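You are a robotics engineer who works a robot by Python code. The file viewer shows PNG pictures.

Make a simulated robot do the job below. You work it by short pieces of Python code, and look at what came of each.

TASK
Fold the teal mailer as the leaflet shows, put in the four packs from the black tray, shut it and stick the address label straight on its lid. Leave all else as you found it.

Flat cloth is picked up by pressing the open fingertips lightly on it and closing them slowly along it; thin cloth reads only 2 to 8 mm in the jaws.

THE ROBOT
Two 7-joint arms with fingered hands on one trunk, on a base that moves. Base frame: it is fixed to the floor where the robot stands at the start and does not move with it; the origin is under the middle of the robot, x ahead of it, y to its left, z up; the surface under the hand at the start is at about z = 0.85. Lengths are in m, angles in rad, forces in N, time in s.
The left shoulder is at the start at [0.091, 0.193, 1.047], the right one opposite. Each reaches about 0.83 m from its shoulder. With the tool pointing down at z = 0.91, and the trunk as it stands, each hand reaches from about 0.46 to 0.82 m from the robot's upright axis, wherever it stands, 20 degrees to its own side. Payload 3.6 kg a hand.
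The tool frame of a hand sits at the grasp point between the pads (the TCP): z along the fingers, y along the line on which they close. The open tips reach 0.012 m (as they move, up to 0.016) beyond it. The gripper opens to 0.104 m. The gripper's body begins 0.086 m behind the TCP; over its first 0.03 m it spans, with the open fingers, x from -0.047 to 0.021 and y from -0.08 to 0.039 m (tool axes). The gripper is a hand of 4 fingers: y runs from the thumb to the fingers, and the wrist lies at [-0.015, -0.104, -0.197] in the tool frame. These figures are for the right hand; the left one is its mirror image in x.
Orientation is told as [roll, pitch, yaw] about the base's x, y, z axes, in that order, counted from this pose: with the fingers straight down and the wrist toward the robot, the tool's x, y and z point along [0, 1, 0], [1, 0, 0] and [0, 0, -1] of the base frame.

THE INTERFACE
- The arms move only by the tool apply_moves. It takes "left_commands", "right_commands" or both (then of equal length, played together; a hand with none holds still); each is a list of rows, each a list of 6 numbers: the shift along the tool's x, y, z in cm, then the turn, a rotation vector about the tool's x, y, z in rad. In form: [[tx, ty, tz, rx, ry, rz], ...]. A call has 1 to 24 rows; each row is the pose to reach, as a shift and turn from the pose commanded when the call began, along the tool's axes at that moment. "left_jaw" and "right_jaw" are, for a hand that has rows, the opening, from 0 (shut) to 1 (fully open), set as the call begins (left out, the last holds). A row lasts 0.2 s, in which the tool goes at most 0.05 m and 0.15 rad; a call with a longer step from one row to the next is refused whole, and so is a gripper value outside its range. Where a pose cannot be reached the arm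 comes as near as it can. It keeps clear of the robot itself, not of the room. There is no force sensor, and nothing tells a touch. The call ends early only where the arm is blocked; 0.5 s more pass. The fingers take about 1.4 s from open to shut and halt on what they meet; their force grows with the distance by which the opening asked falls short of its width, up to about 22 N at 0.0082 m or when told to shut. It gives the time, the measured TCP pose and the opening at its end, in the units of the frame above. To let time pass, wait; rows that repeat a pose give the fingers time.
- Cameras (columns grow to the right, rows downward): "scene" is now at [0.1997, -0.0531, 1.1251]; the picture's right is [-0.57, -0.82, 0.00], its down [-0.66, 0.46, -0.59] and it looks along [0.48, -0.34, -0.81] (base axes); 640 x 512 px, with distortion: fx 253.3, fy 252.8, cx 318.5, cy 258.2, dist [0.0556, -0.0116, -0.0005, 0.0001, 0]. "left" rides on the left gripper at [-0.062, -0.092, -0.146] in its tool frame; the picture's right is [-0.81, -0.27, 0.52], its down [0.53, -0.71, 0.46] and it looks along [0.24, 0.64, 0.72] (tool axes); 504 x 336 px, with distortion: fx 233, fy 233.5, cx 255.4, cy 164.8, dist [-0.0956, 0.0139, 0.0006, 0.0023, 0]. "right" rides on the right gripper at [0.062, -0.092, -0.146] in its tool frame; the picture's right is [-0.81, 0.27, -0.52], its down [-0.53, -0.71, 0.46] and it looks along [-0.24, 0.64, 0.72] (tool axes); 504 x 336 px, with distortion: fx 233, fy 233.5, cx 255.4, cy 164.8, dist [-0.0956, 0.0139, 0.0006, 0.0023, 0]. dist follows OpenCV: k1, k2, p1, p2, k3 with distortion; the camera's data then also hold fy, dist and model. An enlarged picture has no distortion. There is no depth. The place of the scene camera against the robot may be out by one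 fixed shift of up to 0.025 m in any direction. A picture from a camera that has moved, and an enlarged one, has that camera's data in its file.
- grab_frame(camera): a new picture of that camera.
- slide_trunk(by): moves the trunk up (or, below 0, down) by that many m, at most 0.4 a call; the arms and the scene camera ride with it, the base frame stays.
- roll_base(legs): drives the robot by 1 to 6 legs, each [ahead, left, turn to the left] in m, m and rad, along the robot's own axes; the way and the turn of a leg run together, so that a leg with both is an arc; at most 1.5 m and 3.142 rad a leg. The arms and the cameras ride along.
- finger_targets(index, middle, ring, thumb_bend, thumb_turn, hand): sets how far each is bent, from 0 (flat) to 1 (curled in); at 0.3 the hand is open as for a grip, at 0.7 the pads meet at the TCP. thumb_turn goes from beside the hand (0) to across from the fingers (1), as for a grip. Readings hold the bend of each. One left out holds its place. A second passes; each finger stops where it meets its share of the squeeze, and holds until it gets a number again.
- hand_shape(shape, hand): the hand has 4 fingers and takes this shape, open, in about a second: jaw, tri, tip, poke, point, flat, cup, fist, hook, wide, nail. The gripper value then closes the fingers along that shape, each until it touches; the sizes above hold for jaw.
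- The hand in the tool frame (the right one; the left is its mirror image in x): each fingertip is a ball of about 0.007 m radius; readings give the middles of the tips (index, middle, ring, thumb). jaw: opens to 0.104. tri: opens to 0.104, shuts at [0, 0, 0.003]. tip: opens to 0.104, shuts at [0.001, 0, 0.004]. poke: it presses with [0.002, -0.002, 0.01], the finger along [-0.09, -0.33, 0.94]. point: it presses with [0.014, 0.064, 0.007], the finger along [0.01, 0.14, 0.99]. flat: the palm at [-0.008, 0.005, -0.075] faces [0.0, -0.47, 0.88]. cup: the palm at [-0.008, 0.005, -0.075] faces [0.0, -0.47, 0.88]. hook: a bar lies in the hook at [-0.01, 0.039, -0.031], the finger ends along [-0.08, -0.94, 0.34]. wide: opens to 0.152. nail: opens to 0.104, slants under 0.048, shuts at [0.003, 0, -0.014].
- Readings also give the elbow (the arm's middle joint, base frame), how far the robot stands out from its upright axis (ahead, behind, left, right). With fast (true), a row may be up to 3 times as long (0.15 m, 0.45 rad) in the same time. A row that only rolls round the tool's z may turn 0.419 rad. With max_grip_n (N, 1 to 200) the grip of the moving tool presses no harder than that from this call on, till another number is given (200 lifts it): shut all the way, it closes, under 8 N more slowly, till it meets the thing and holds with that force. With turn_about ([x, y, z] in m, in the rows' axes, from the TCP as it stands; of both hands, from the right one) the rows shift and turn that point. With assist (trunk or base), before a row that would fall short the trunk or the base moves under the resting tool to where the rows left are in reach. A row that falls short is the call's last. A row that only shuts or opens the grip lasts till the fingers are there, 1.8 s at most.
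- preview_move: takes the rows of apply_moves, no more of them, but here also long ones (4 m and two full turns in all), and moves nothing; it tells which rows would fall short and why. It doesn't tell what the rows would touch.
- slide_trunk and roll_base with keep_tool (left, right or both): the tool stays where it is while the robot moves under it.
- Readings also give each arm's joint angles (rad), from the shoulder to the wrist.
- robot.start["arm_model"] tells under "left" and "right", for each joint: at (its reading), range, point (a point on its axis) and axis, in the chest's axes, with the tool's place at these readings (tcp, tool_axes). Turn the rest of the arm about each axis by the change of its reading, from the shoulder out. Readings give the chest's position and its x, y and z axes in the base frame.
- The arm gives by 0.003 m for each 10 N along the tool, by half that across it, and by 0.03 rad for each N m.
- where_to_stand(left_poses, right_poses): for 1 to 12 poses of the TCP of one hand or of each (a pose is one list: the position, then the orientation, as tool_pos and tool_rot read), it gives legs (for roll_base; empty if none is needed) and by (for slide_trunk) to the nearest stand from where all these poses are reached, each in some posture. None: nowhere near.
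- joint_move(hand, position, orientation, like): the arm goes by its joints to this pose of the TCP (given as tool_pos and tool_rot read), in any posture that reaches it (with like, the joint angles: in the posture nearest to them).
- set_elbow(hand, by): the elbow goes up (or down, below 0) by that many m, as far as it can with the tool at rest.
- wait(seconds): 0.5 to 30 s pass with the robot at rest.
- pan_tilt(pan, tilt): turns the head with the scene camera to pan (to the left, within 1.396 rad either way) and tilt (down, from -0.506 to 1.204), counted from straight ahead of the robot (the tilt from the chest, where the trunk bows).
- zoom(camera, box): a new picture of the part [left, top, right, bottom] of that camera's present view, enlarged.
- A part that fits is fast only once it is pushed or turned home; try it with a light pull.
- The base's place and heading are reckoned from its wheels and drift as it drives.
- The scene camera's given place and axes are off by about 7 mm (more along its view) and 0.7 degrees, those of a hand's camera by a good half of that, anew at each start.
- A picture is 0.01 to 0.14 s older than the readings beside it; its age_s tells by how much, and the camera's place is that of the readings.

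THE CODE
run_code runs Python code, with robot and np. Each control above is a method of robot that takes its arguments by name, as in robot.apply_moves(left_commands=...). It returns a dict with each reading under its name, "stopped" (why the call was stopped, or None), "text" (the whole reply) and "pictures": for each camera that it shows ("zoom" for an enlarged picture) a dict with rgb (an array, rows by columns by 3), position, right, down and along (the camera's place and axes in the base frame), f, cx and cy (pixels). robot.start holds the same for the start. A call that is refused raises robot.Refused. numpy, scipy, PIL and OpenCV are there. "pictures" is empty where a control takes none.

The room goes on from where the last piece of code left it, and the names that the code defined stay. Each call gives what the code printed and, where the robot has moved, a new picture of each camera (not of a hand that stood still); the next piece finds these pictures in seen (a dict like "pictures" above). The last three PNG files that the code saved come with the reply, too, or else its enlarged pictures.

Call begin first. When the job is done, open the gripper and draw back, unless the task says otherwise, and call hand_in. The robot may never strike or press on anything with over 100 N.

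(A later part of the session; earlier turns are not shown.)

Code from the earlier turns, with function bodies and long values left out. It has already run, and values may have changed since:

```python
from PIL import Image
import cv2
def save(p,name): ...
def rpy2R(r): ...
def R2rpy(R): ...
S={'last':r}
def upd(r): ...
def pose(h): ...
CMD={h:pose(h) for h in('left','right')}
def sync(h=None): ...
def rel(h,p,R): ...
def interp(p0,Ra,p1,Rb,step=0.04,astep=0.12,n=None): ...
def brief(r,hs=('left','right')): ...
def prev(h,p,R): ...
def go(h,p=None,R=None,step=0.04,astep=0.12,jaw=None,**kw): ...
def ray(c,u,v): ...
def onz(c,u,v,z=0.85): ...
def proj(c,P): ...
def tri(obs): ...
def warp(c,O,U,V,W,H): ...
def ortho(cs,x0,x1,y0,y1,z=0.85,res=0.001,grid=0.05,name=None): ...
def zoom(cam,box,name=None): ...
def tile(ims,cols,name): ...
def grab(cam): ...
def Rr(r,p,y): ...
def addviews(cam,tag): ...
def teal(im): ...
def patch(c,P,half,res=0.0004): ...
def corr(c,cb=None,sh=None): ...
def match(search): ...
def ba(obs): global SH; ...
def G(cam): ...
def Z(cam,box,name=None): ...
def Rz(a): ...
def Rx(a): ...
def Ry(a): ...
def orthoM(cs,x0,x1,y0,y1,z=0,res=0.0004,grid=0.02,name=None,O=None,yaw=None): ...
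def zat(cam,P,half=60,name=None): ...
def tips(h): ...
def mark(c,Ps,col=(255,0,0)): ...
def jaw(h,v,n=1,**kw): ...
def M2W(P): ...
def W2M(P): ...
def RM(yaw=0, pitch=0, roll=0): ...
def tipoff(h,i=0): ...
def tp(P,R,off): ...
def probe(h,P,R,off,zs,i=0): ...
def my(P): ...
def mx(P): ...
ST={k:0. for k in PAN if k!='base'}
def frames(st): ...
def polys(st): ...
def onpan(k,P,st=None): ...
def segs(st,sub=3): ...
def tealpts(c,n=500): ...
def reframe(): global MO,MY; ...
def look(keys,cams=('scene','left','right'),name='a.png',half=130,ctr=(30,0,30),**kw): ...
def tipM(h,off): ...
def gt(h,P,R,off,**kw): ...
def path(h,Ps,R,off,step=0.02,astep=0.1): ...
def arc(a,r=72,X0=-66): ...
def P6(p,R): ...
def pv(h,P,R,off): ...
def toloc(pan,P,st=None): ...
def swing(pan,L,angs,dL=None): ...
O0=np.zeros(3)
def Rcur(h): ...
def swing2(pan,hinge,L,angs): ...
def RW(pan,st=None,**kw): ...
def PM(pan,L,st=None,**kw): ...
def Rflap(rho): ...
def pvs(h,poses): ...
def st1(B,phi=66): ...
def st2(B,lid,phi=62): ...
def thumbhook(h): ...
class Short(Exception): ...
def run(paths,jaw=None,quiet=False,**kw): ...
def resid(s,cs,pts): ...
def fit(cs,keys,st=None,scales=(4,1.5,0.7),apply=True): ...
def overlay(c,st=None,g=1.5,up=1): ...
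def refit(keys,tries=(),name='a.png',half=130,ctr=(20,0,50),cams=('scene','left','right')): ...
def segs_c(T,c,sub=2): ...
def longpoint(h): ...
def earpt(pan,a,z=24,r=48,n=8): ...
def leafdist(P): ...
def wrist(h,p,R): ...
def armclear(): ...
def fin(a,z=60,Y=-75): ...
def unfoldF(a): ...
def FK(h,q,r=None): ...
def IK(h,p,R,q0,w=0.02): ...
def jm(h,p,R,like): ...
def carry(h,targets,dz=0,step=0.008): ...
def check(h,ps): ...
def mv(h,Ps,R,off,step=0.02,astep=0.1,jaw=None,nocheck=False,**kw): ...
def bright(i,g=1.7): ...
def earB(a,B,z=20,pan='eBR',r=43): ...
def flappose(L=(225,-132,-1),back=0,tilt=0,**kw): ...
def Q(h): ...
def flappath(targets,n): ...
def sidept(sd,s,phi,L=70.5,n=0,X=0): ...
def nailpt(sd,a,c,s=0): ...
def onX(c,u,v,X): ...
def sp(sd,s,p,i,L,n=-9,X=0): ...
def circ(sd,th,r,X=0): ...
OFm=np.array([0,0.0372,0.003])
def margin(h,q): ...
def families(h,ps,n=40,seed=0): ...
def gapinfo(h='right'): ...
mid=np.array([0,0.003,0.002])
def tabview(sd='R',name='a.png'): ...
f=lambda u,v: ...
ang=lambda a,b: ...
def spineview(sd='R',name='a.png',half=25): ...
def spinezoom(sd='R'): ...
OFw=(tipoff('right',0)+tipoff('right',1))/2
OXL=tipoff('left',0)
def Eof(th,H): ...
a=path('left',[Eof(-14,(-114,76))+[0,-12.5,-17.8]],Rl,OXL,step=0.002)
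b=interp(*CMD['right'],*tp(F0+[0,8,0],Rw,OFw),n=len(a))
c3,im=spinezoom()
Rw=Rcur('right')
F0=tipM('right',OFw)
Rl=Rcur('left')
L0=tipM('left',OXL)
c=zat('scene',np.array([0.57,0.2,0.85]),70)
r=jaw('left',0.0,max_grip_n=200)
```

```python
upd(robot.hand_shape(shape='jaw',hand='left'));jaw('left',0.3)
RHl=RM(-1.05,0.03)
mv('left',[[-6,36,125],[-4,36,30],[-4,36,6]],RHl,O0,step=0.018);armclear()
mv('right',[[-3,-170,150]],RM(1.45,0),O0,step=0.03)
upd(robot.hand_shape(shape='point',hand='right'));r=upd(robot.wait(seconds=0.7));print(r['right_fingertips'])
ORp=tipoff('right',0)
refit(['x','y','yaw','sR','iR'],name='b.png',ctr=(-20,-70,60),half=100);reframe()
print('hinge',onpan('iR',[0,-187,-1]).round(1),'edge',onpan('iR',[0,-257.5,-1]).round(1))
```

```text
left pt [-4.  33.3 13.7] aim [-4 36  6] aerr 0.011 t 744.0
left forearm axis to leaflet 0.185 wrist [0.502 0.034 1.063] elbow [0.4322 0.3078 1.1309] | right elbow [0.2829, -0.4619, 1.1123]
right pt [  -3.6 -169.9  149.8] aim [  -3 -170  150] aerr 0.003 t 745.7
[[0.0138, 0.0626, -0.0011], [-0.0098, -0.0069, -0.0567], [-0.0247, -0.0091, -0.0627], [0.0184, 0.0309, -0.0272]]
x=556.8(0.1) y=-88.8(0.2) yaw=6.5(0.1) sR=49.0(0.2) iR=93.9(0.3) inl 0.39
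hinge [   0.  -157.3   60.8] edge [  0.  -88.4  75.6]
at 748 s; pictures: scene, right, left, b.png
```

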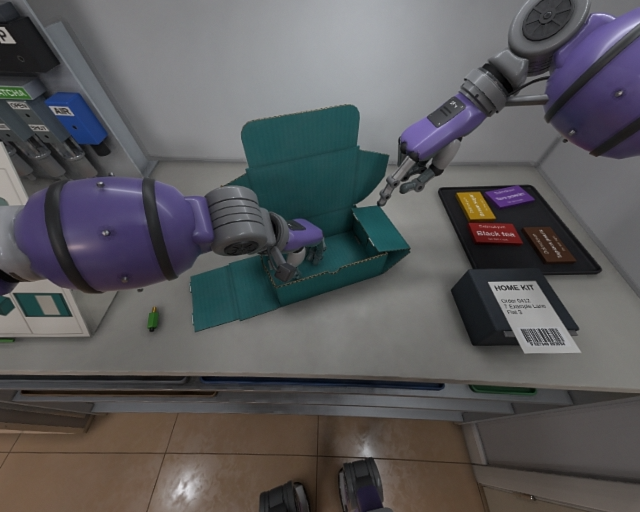

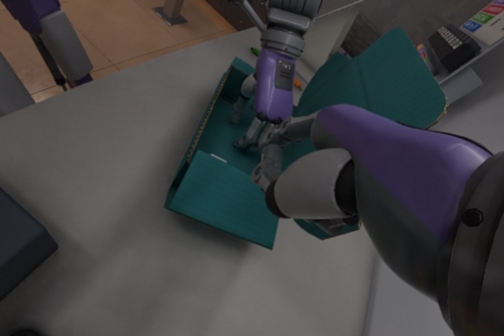

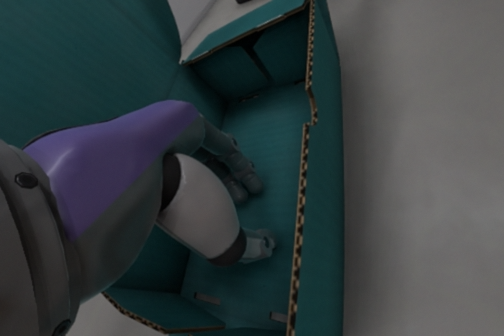

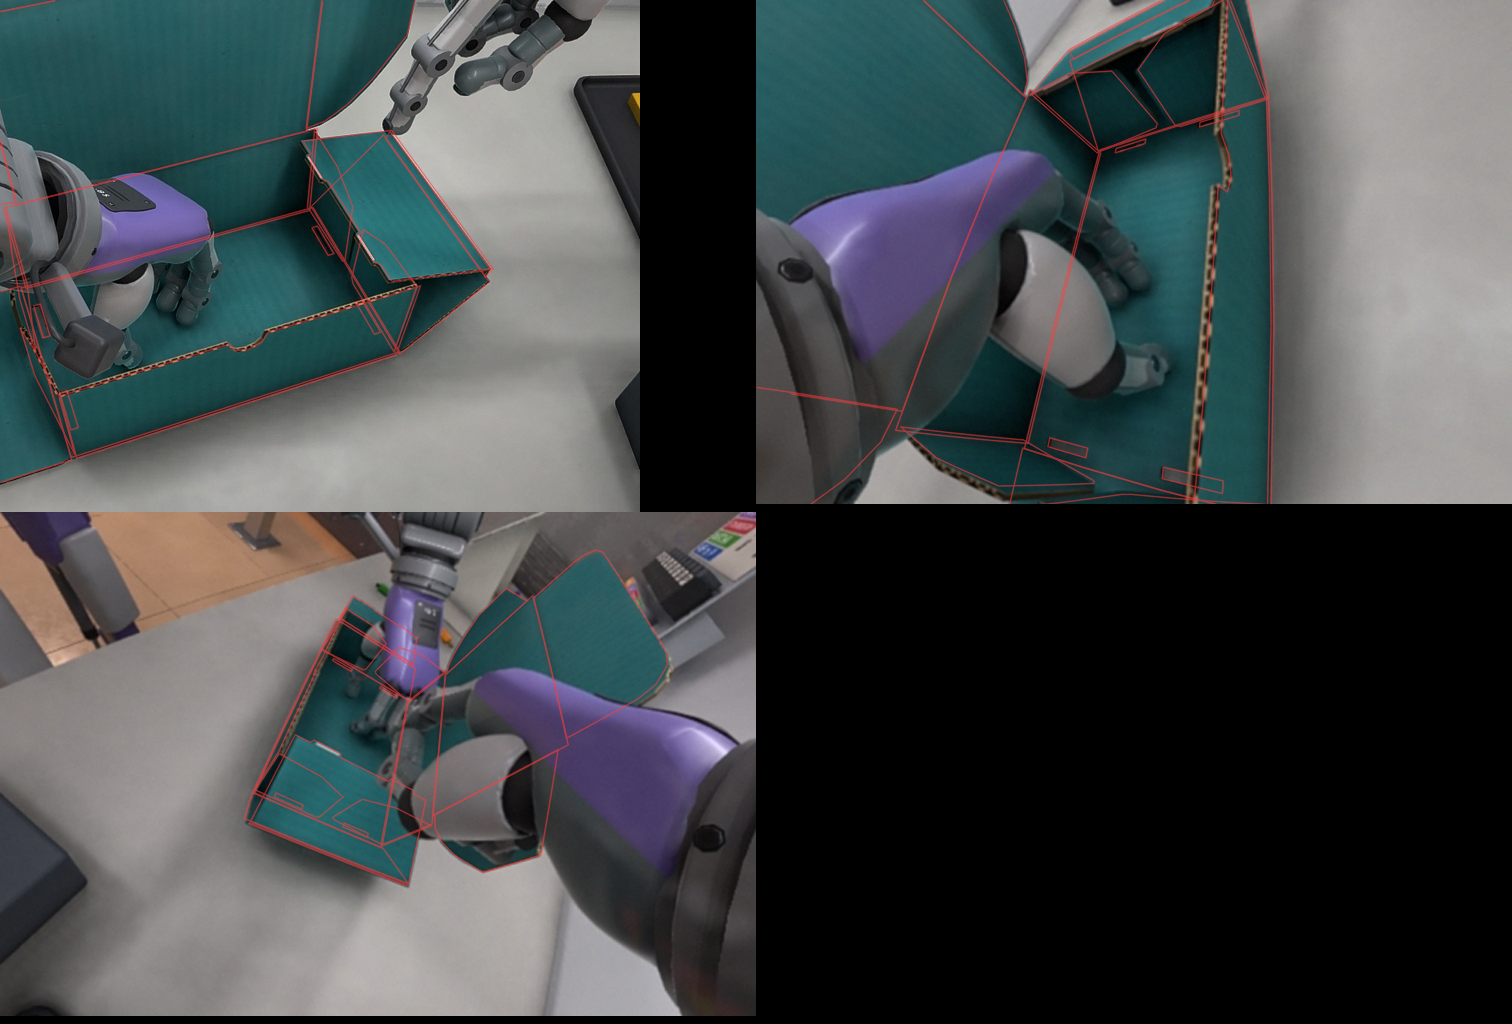

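```python
Rn=RM(1.45,0)
mv('right',[[-6,-72,105],[-6,-72,65]],Rn,ORp,step=0.02)
mv('right',[[-6,-82,66],[-6,-102,76],[-6,-132,80],[-6,-160,74],[-6,-186,59]],Rn,ORp,step=0.008)
ST.update(sR=0,pR=0,iR=82)
refit(['x','y','yaw','sR','iR'],[{'sR':[0,8,16],'iR':[-8,0,8,16]}],name='a.png',ctr=(-20,-130,60),half=100);reframe()
```

```text
right pt [ -5.8 -72.9  62.9] aim [ -6 -72  65] aerr 0.003 t 749.7
right pt [  -6.6 -185.1   57.8] aim [  -6 -186   59] aerr 0.004 t 753.6
x=556.1(0.1) y=-88.2(0.2) yaw=6.6(0.0) sR=0.8(0.2) iR=82.3(0.5) inl 0.41
at 754 s; pictures: scene, right, a.png
```

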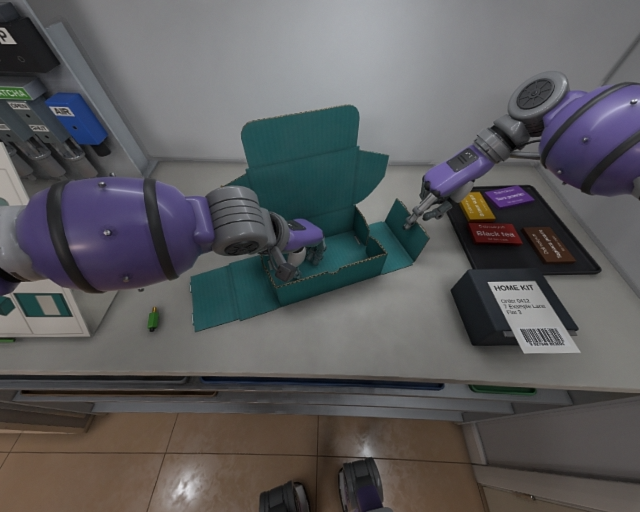

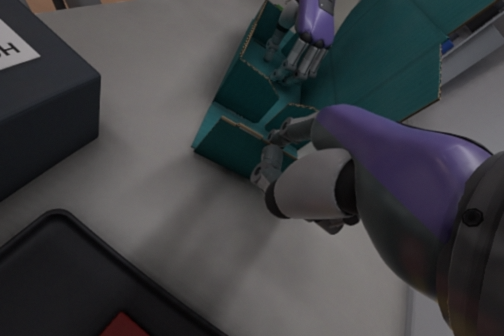

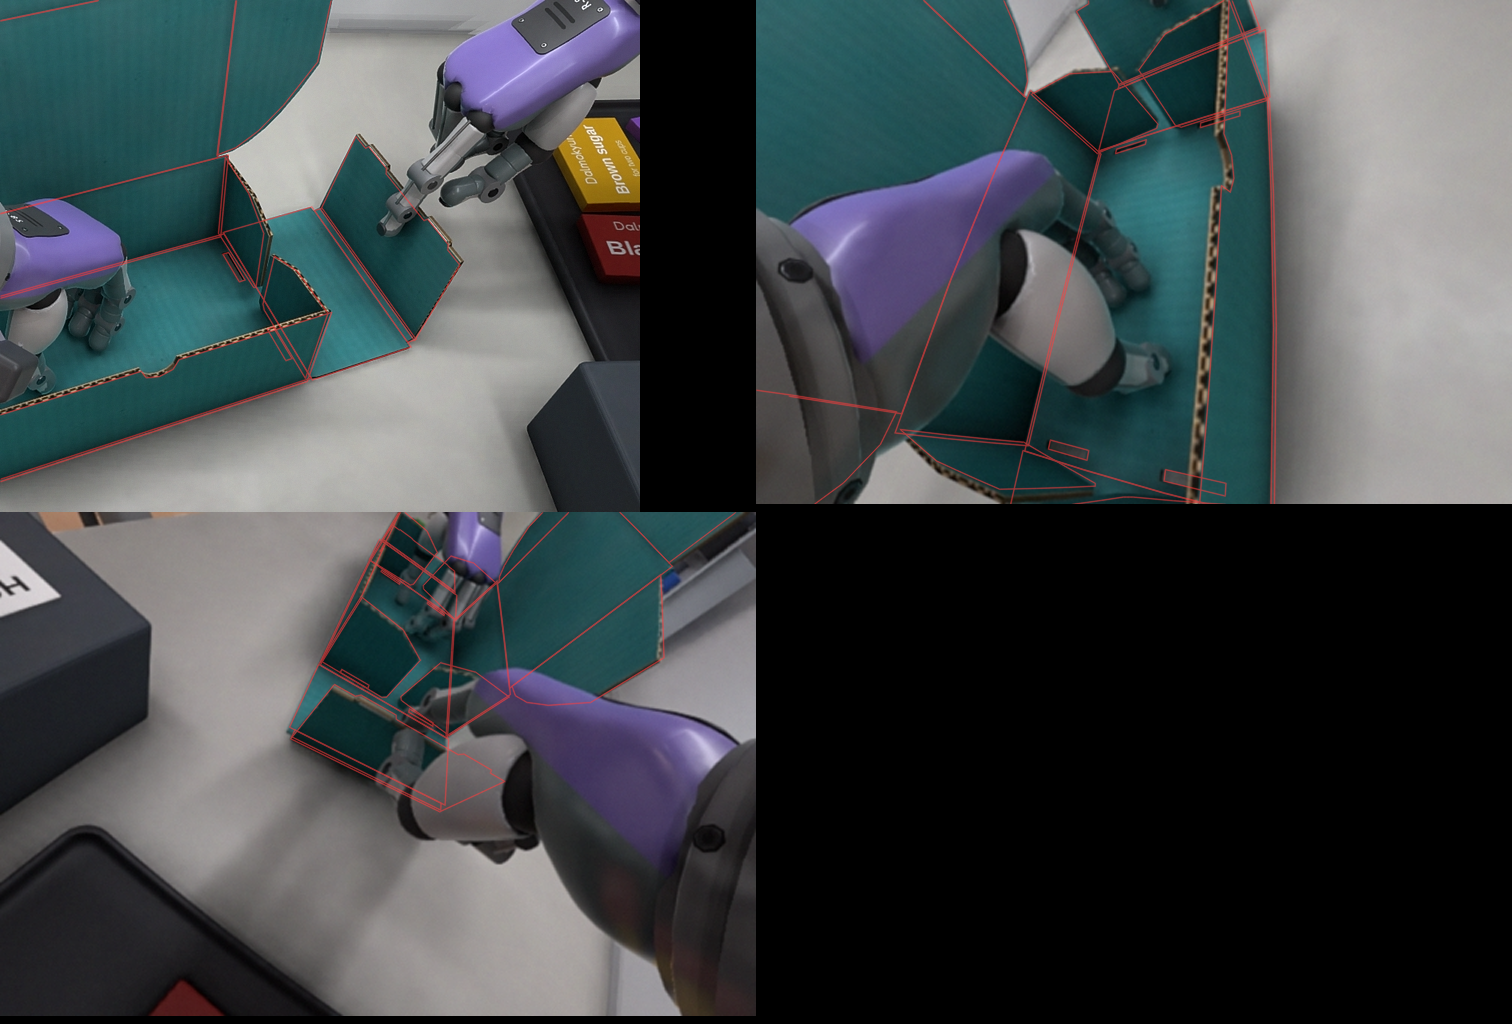

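```python
Rn=RM(1.45,0)
Ps=[sp('R',0,0,a,L,8.5,-6) for a,L in [(70,58),(55,57),(40,55),(30,54),(22,53)]]
mv('right',Ps,Rn,ORp,step=0.008)
upd(robot.wait(seconds=1))
mv('right',[sp('R',0,0,a,L,8.5,-6) for a,L in [(40,55),(60,60),(75,70)]]+[[-6,-185,120],[-6,-240,150]],Rn,ORp,step=0.012)
ST.update(sR=15,pR=15,iR=42)
refit(['x','y','yaw','sR','iR'],[{'sR':[-8,0,8],'iR':[-16,-8,0,8,16]}],name='b.png',ctr=(-20,-150,40),half=100);reframe()
P=onpan('iR',[-63,-187,-1]);c3=zat('scene',M2W(P),12)
Image.fromarray(cv2.resize(np.hstack([bright(c3,2.2)[128:384,160:480],overlay(c3,g=2.2)[128:384,160:480]]),None,fx=2,fy=2,interpolation=cv2.INTER_CUBIC)).save('a.png')
```

```text
right pt [  -6.6 -232.3   27.1] aim [  -6.  -233.    27.6] aerr 0.004 t 755.9
right pt [  -7.8 -239.7  149.9] aim [  -6 -240  150] aerr 0.005 t 760.7
x=555.8(0.1) y=-89.0(0.2) yaw=6.9(0.1) sR=6.0(0.2) iR=25.6(0.5) inl 0.44
at 761 s; pictures: scene, right, b.png, a.png
```

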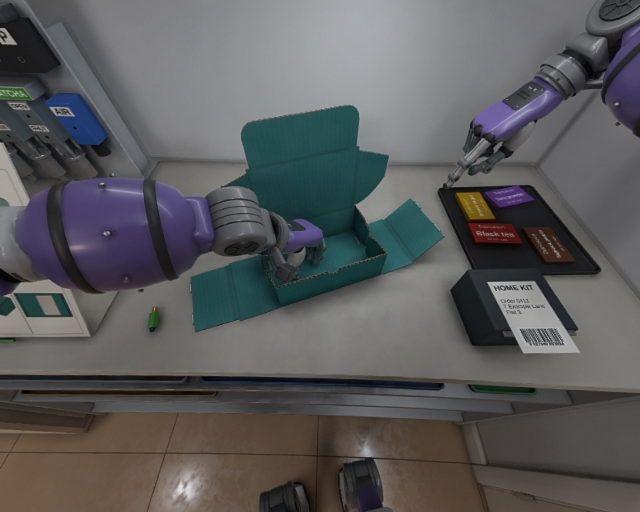

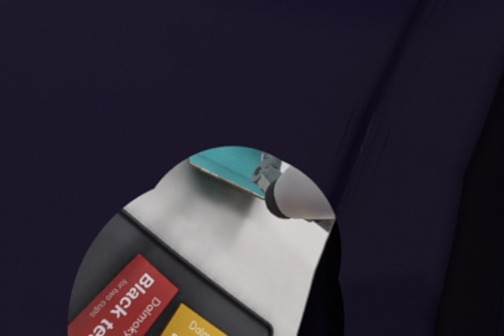

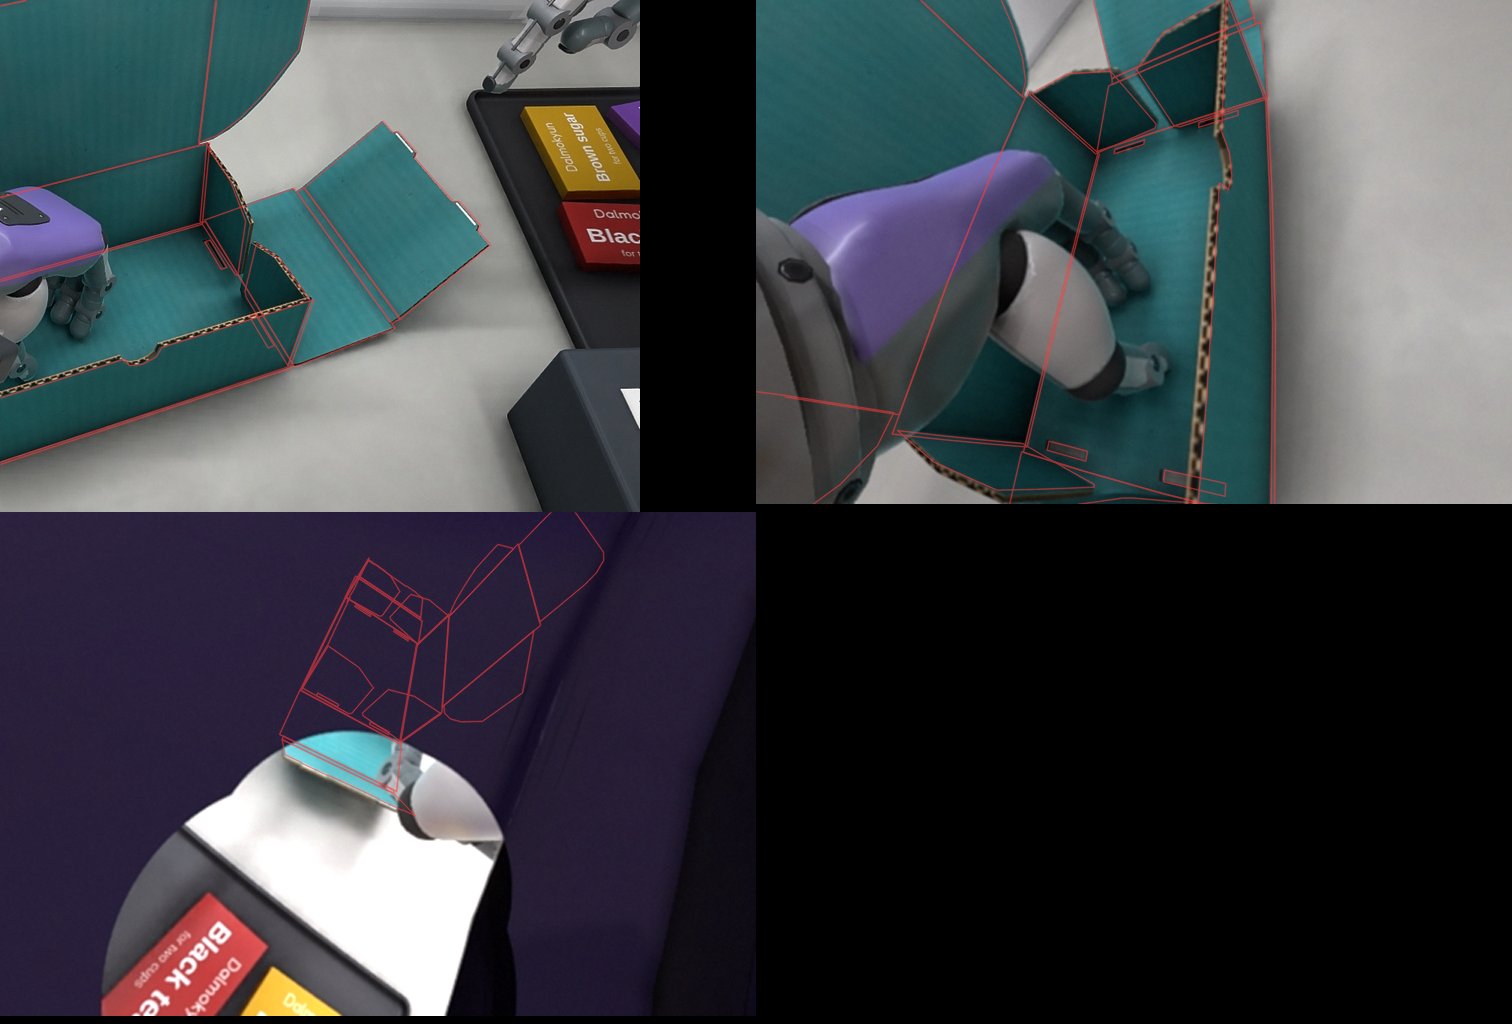

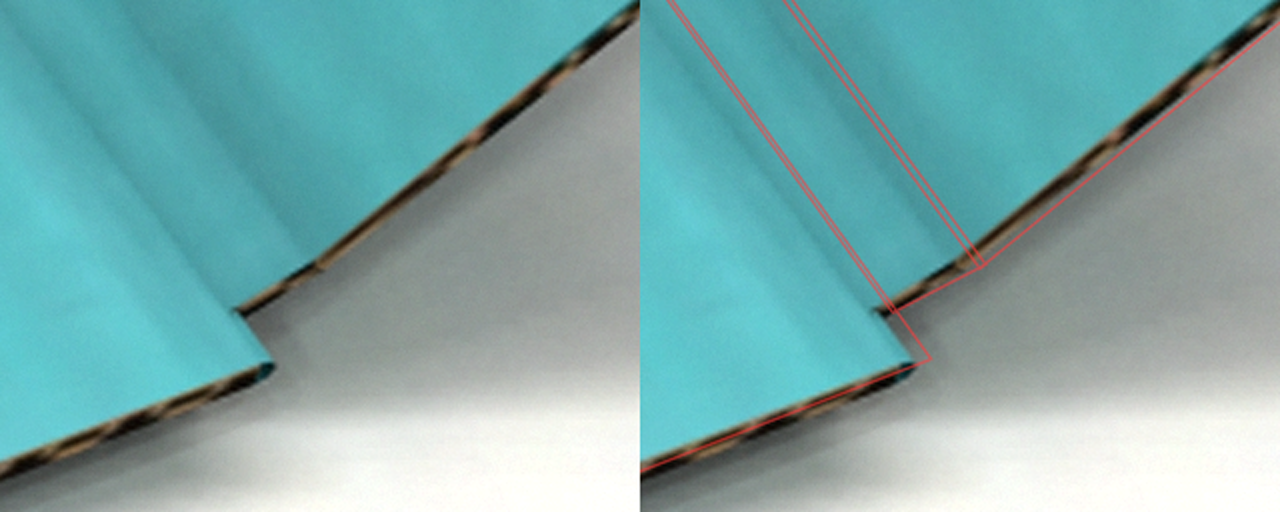

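```python
print(Q('right'),S['last']['right_elbow'])
upd(robot.set_elbow(hand='right',by=0.05));sync('right');print(Q('right'),S['last']['right_elbow'])
mv('right',[[0,-265,120]],RM(1.45,0.03),ORp,step=0.02)
upd(robot.finger_targets(index=0.0,thumb_bend=0.45,thumb_turn=0.0,hand='right'));upd(robot.wait(seconds=1.5))
r=upd(robot.finger_targets(thumb_bend=0.5,thumb_turn=0.0,hand='right'));print(r['right_fingertips'],r['right_bend'])
OX=tipoff('right',0)
Rn=RM(1.45,0.03)
mv('right',[[0,-268,70],[0,-250,42],[0,-225,22]],Rn,OX,step=0.015);print(W2M(tips('right')).round(1))
c2=zat('scene',M2W([-20,-260,20]),100);Image.fromarray(bright(c2,1.6)).save('a.png')
```

```text
[ 1.581  1.031 -0.862  1.066  1.876 -1.758 -1.51 ] [0.3223, -0.4476, 1.1513]
[ 1.934  1.098 -1.501  1.063  2.187 -1.581 -1.597] [0.3162, -0.4578, 1.1971]
right pt [  -0.6 -265.8  120.8] aim [   0 -265  120] aerr 0.006 t 762.8
[[0.0122, 0.0965, -0.0253], [-0.0098, -0.0069, -0.0567], [-0.0247, -0.0091, -0.0627], [0.0758, -0.028, -0.0253]] [0.0, 1.0, 1.0, 0.42, 0.43]
right pt [   0.  -224.    23.1] aim [   0 -225   22] aerr 0.004 t 770.4
[[   0.  -224.    23.1]
 [   9.7 -328.4   57.2]
 [  24.2 -332.2   63.3]
 [-100.  -315.4   72.5]]
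at 770 s; pictures: scene, right, a.png
```

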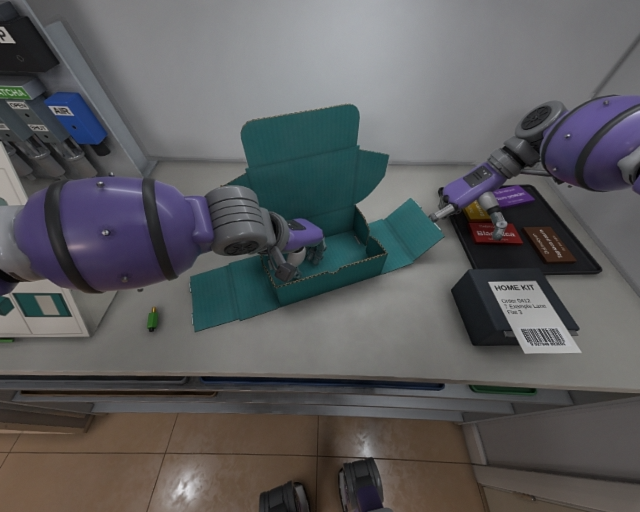

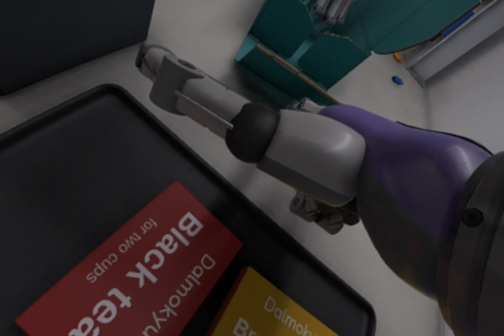

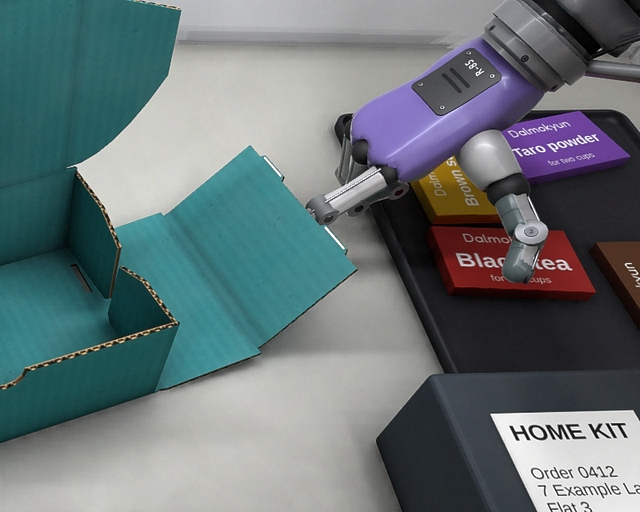

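```python
Rn=RM(1.45,0.06)
mv('right',[[0,-205,10],[0,-183,8.5]],Rn,OX,step=0.006)
Ps=[circ('R',*a) for a in [(10,72),(18,68),(28,65),(40,62),(52,61),(64,60),(73,60),(80.5,60)]]
mv('right',Ps,Rn,OX,step=0.012)
upd(robot.wait(seconds=1.5))
mv('right',[circ('R',65,60),circ('R',48,62),[0,-190,75],[0,-205,135]],Rn,OX,step=0.015)
upd(robot.hand_shape(shape='jaw',hand='right'));jaw('right',0.58);r=upd(robot.wait(seconds=0.7));print(r['right_fingertips'],r['right_bend'])
ST.update(sR=62,pR=18,iR=23)
refit(['x','y','yaw','sR','iR','F','B'],[{'sR':[-5,0,5],'iR':[-5,0,5]}],name='a.png',ctr=(0,-90,70),half=100);reframe()
print('hinge',onpan('iR',[0,-187,-1]).round(1),'edge',onpan('iR',[0,-257.5,-1]).round(1),Q('right'))
```

```text
right pt [  -0.1 -182.1    8.5] aim [   0.  -183.     8.5] aerr 0.004 t 772.5
right pt [  -0.7 -119.4   56.7] aim [   0.  -117.9   58.2] aerr 0.005 t 775.2
right pt [   0.7 -205.5  137.6] aim [   0 -205  135] aerr 0.003 t 779.9
[[0.0064, 0.0364, 0.0038], [-0.011, 0.0368, 0.0041], [-0.0281, 0.0386, 0.0003], [0.0, -0.0377, 0.0032]] [0.47, 0.47, 0.47, 0.48, 0.99]
x=556.0(0.1) y=-89.4(0.1) yaw=6.6(0.1) sR=58.2(0.2) iR=27.8(0.5) F=90.3(0.1) B=83.7(0.1) inl 0.47
hinge [   0.  -147.7   67.8] edge [   0.  -130.6  136.2] [ 1.906  1.084 -1.518  1.084  2.135 -1.527 -1.6  ]
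at 783 s; pictures: scene, right, a.png
```

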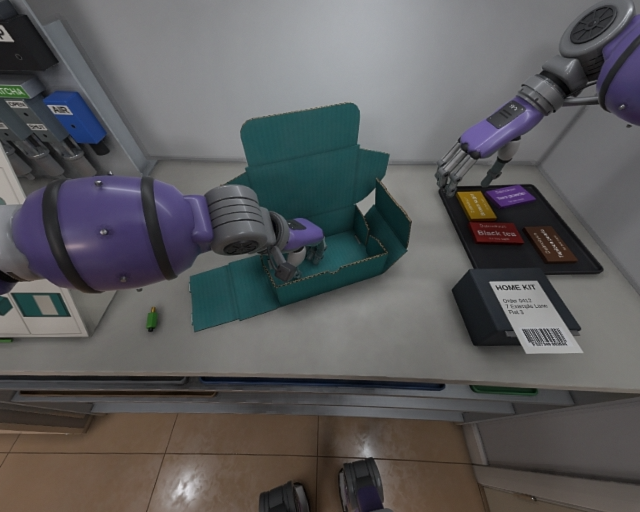

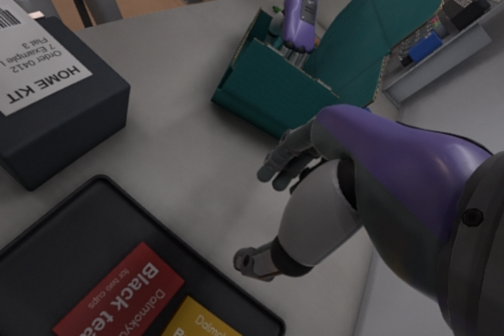

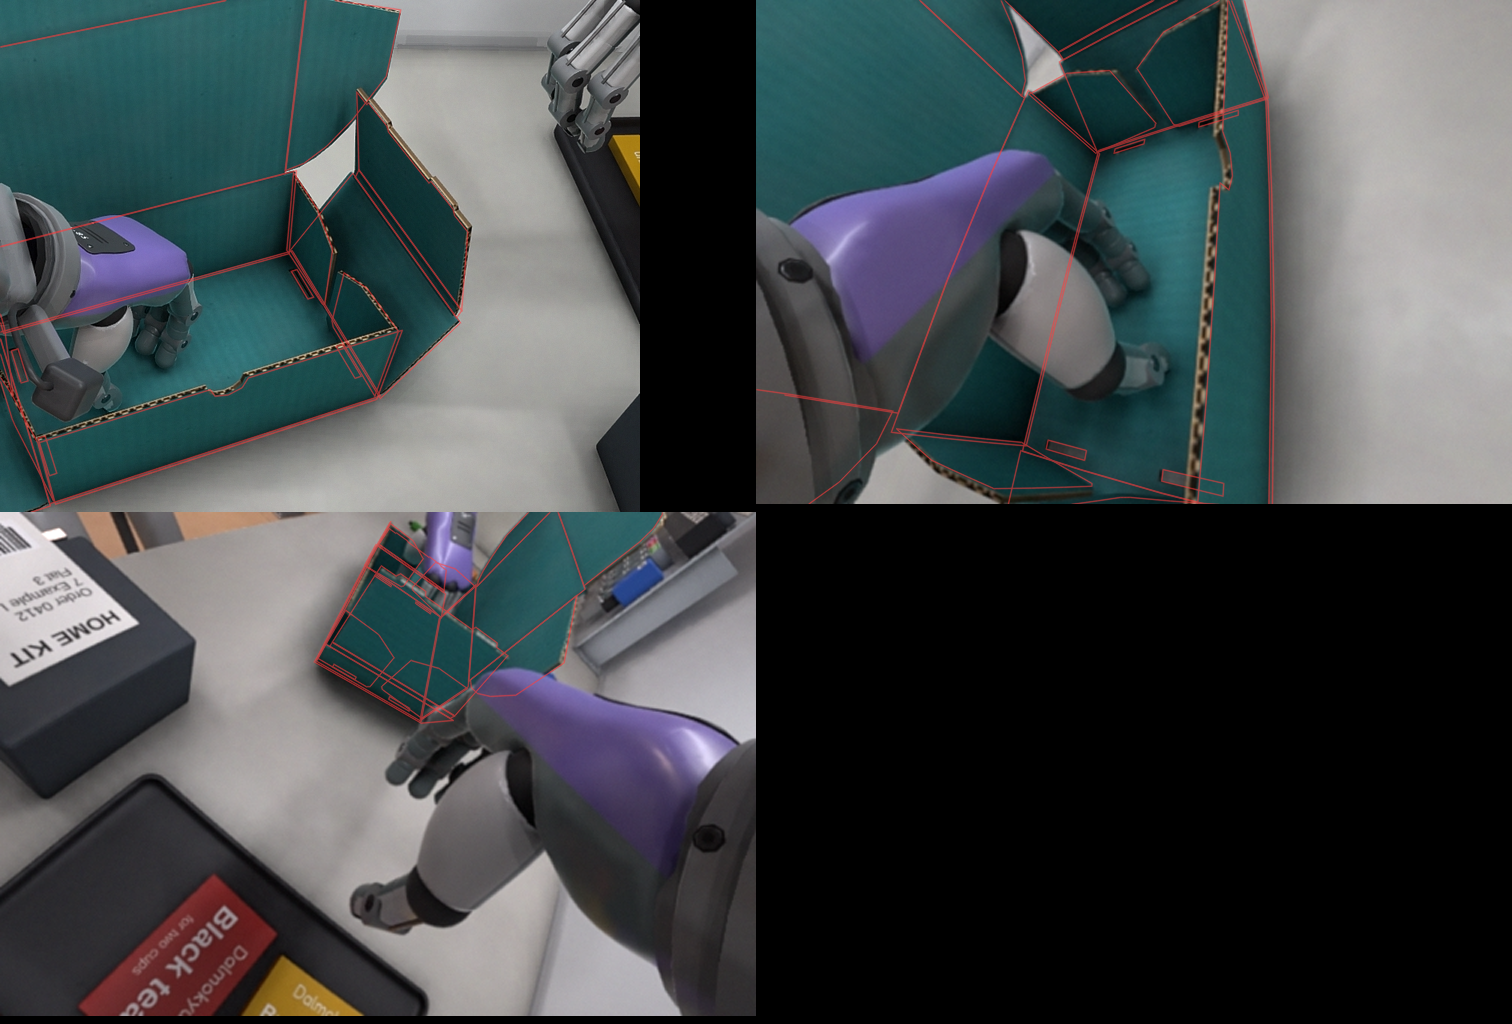

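```python
Rj=RM(1.57,-0.45)
mv('right',[[-6,-175,122]],Rj,OFm,step=0.025)
print(Q('right'),S['last']['right_elbow'])
mv('right',[[-6,-144,114],[-6,-115,112],[-6,-88,103],[-6,-69,88]],Rj,OFm,step=0.008);gapinfo()
c3,im1=spinezoom();v1=bright(zat('scene',M2W([-20,-80,70]),70),1.8)
r=upd(robot.finger_targets(thumb_bend=0.63,hand='right'));gapinfo()
OTh=tipoff('right',3);T0=tipM('right',OTh);print(T0)
tile([im1,v1],2,'a.png')
```

```text
right pt [  -6.6 -175.   121.3] aim [  -6 -175  122] aerr 0.007 t 784.4
[ 1.658  1.019 -1.389  1.012  2.559 -1.602 -1.798] [0.3319, -0.4413, 1.1474]
right pt [ -9.  -69.8  88.9] aim [ -6 -69  88] aerr 0.005 t 788.3
tips Y [ -70.2  -69.2  -69.6 -137.2] Z [87.8 87.8 91.9 56.9] d [67.  68.  67.6] [0.47, 0.46, 0.47, 0.49, 0.99] 0.0593
tips Y [ -70.5  -68.2  -70.  -119. ] Z [88.  87.5 92.1 65.8] d [48.5 50.8 49. ] [0.47, 0.46, 0.47, 0.63, 1.0] 0.0397
[  -9.3389 -117.842    64.7385]
at 789 s; pictures: scene, right, a.png
```

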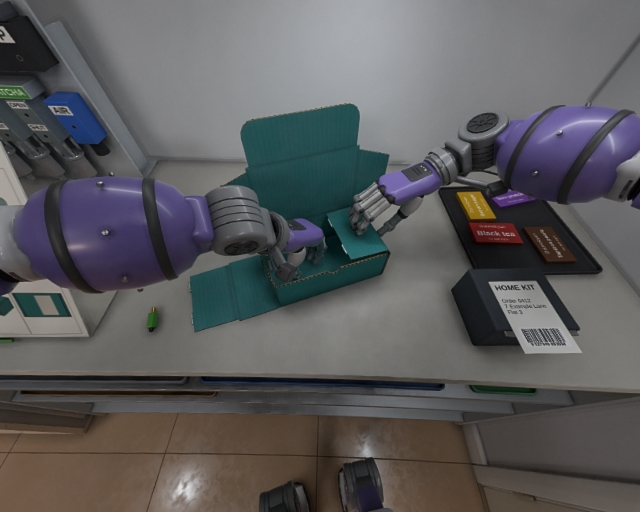

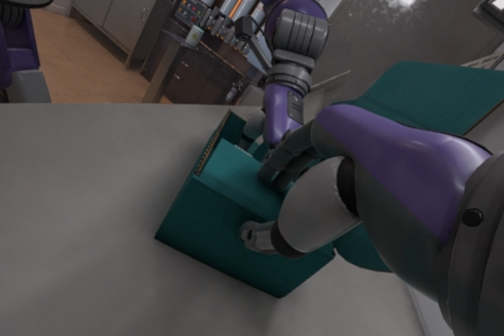

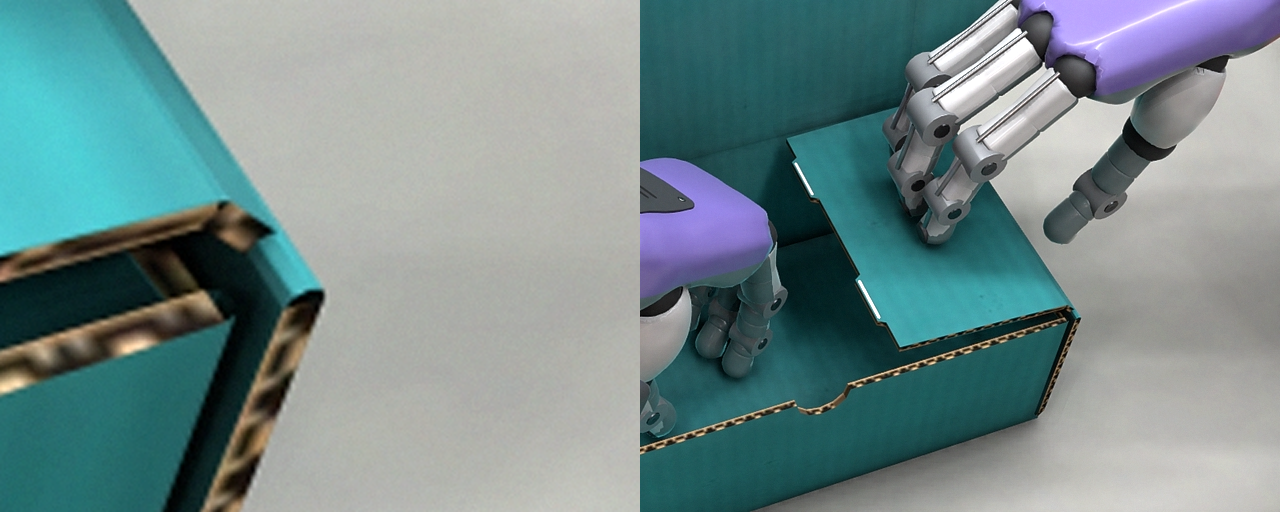

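```python
mv('right',[[-6,-117.5,T0[2]-3],[-6,-117.5,50],[-6,-117.5,36]],[RM(1.57,-0.42),RM(1.57,-0.22),RM(1.57,0)],OTh,step=0.005,astep=0.04);gapinfo()
c3,im1=spinezoom();v1=bright(zat('scene',M2W([-20,-80,70]),70),1.8)
tile([im1,v1],2,'a.png')
```

```text
right pt [  -5.9 -116.4   37.2] aim [  -6.  -117.5   36. ] aerr 0.003 t 792.0
tips Y [ -63.2  -61.5  -60.9 -116.4] Z [36.  36.  39.6 37.2] d [53.3 54.9 55.6] [0.47, 0.46, 0.47, 0.63, 1.0] 0.0401
at 792 s; pictures: scene, right, a.png
```

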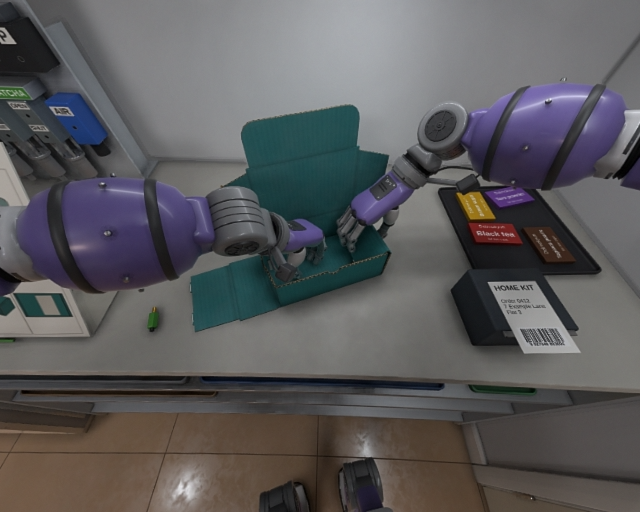

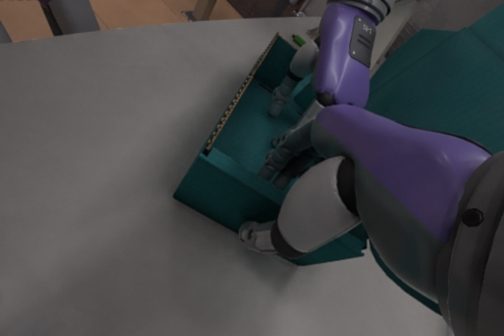

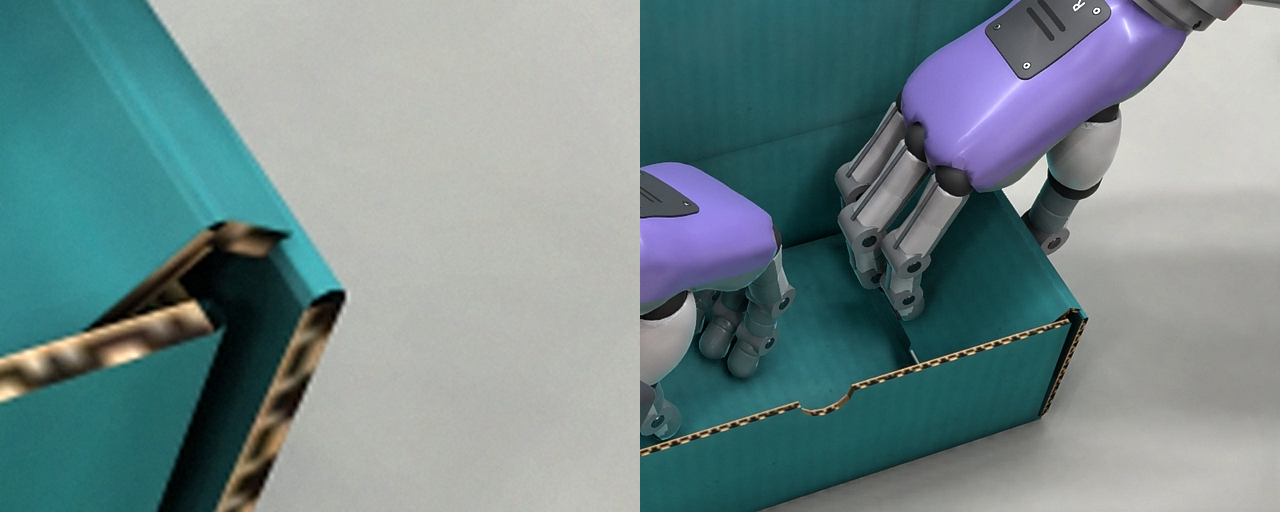

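```python
Rj=RM(1.57,0)
mv('right',[[-6,-115.5,35],[-6,-115.5,27]],Rj,OTh,step=0.002);gapinfo()
run({'right':path('right',[[-6,-95.5,21]],Rj,O0,step=0.003)},jaw=0.26);gapinfo()
c3,im1=spinezoom()
run({'right':path('right',[[-6,-104.5,17]],Rj,O0,step=0.004)},jaw=0.1);gapinfo()
jaw('right',0.0,n=2,max_grip_n=200);upd(robot.wait(seconds=0.7));gapinfo();print(W2M(pose('right')[0]).round(1))
c3,im2=spinezoom();ST.update(sR=90,pR=90,iR=90)
c2=zat('left',M2W([-20,-99,2]),45)
tile([im1,im2,cv2.resize(bright(c2,3),None,fx=1.25,fy=1.25),overlay(c2,g=3,up=1.25)],2,'a.png')
```

```text
right pt [  -4.9 -116.6   28.4] aim [  -6.  -115.5   27. ] aerr 0.004 t 793.9
tips Y [ -63.3  -63.   -61.  -114.5] Z [27.2 27.  30.8 29.5] d [51.2 51.4 53.4] [0.47, 0.46, 0.47, 0.61, 1.0] 0.0375
right at [ -4.8 -96.8  21.5]
tips Y [ -67.3  -65.1  -67.6 -113.6] Z [17.  17.7 21.7 19.7] d [46.3 48.5 46. ] [0.52, 0.51, 0.53, 0.61, 1.0] 0.0384
right at [  -4.4 -108.2   18.5]
tips Y [ -92.8  -87.5  -88.4 -111. ] Z [15.8 16.2 18.6 18.6] d [18.2 23.5 22.6] [0.65, 0.62, 0.61, 0.78, 1.0] 0.0223
tips Y [ -91.8  -91.2  -91.3 -110.8] Z [15.1 17.  19.4 19. ] d [19.  19.6 19.5] [0.65, 0.64, 0.64, 0.76, 1.0] 0.0171
[  -5.8 -108.    18.9]
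at 798 s; pictures: scene, right, a.png
```

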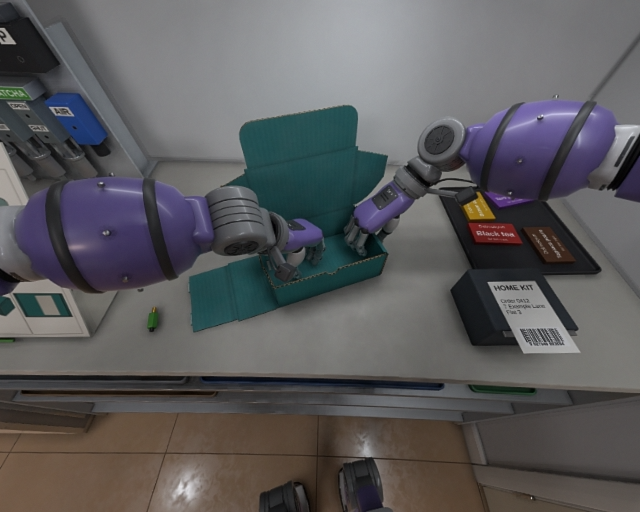

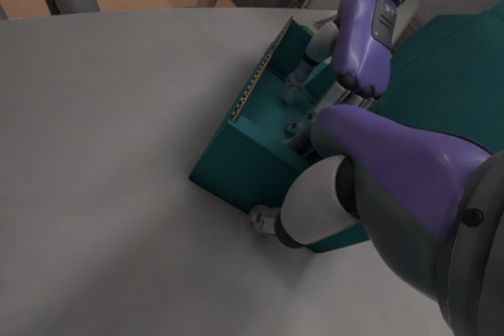

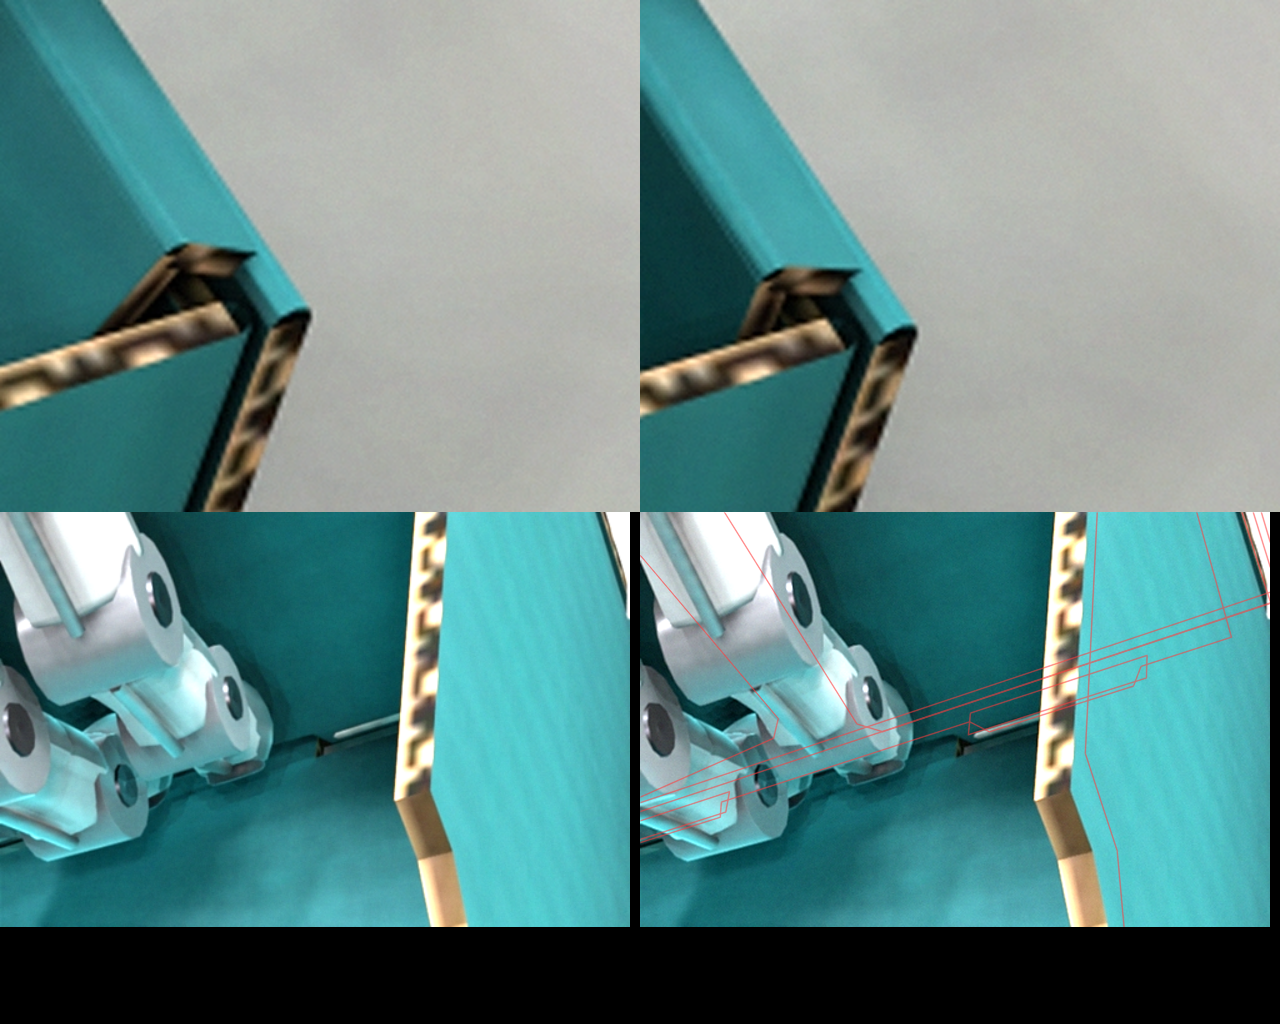

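```python
P=tipM('right',mid);print(P)
mv('right',[P+[0,0,-4.5]],RM(1.57,0.1),mid,step=0.0015,astep=0.03);gapinfo()
upd(robot.wait(seconds=0.5));gapinfo()
c3,im2=spinezoom()
c2=zat('left',M2W([-25,-97,2]),30)
tile([im2,cv2.resize(bright(c2,3),None,fx=1.5,fy=1.5)],2,'a.png')
```

```text
[  -5.9976 -101.5      15.    ]
right pt [  -5.5 -104.4   16.2] aim [  -6.  -101.5   10.5] aerr 0.004 t 799.3
tips Y [ -92.3  -91.3  -92.7 -110.6] Z [15.1 15.5 18.5 18. ] d [18.3 19.4 17.9] [0.66, 0.66, 0.65, 0.74, 1.0] 0.0164
tips Y [ -92.3  -91.3  -92.7 -110.6] Z [15.1 15.5 18.5 18. ] d [18.3 19.4 17.9] [0.66, 0.65, 0.65, 0.74, 1.0] 0.0162
at 800 s; pictures: scene, right, a.png
```

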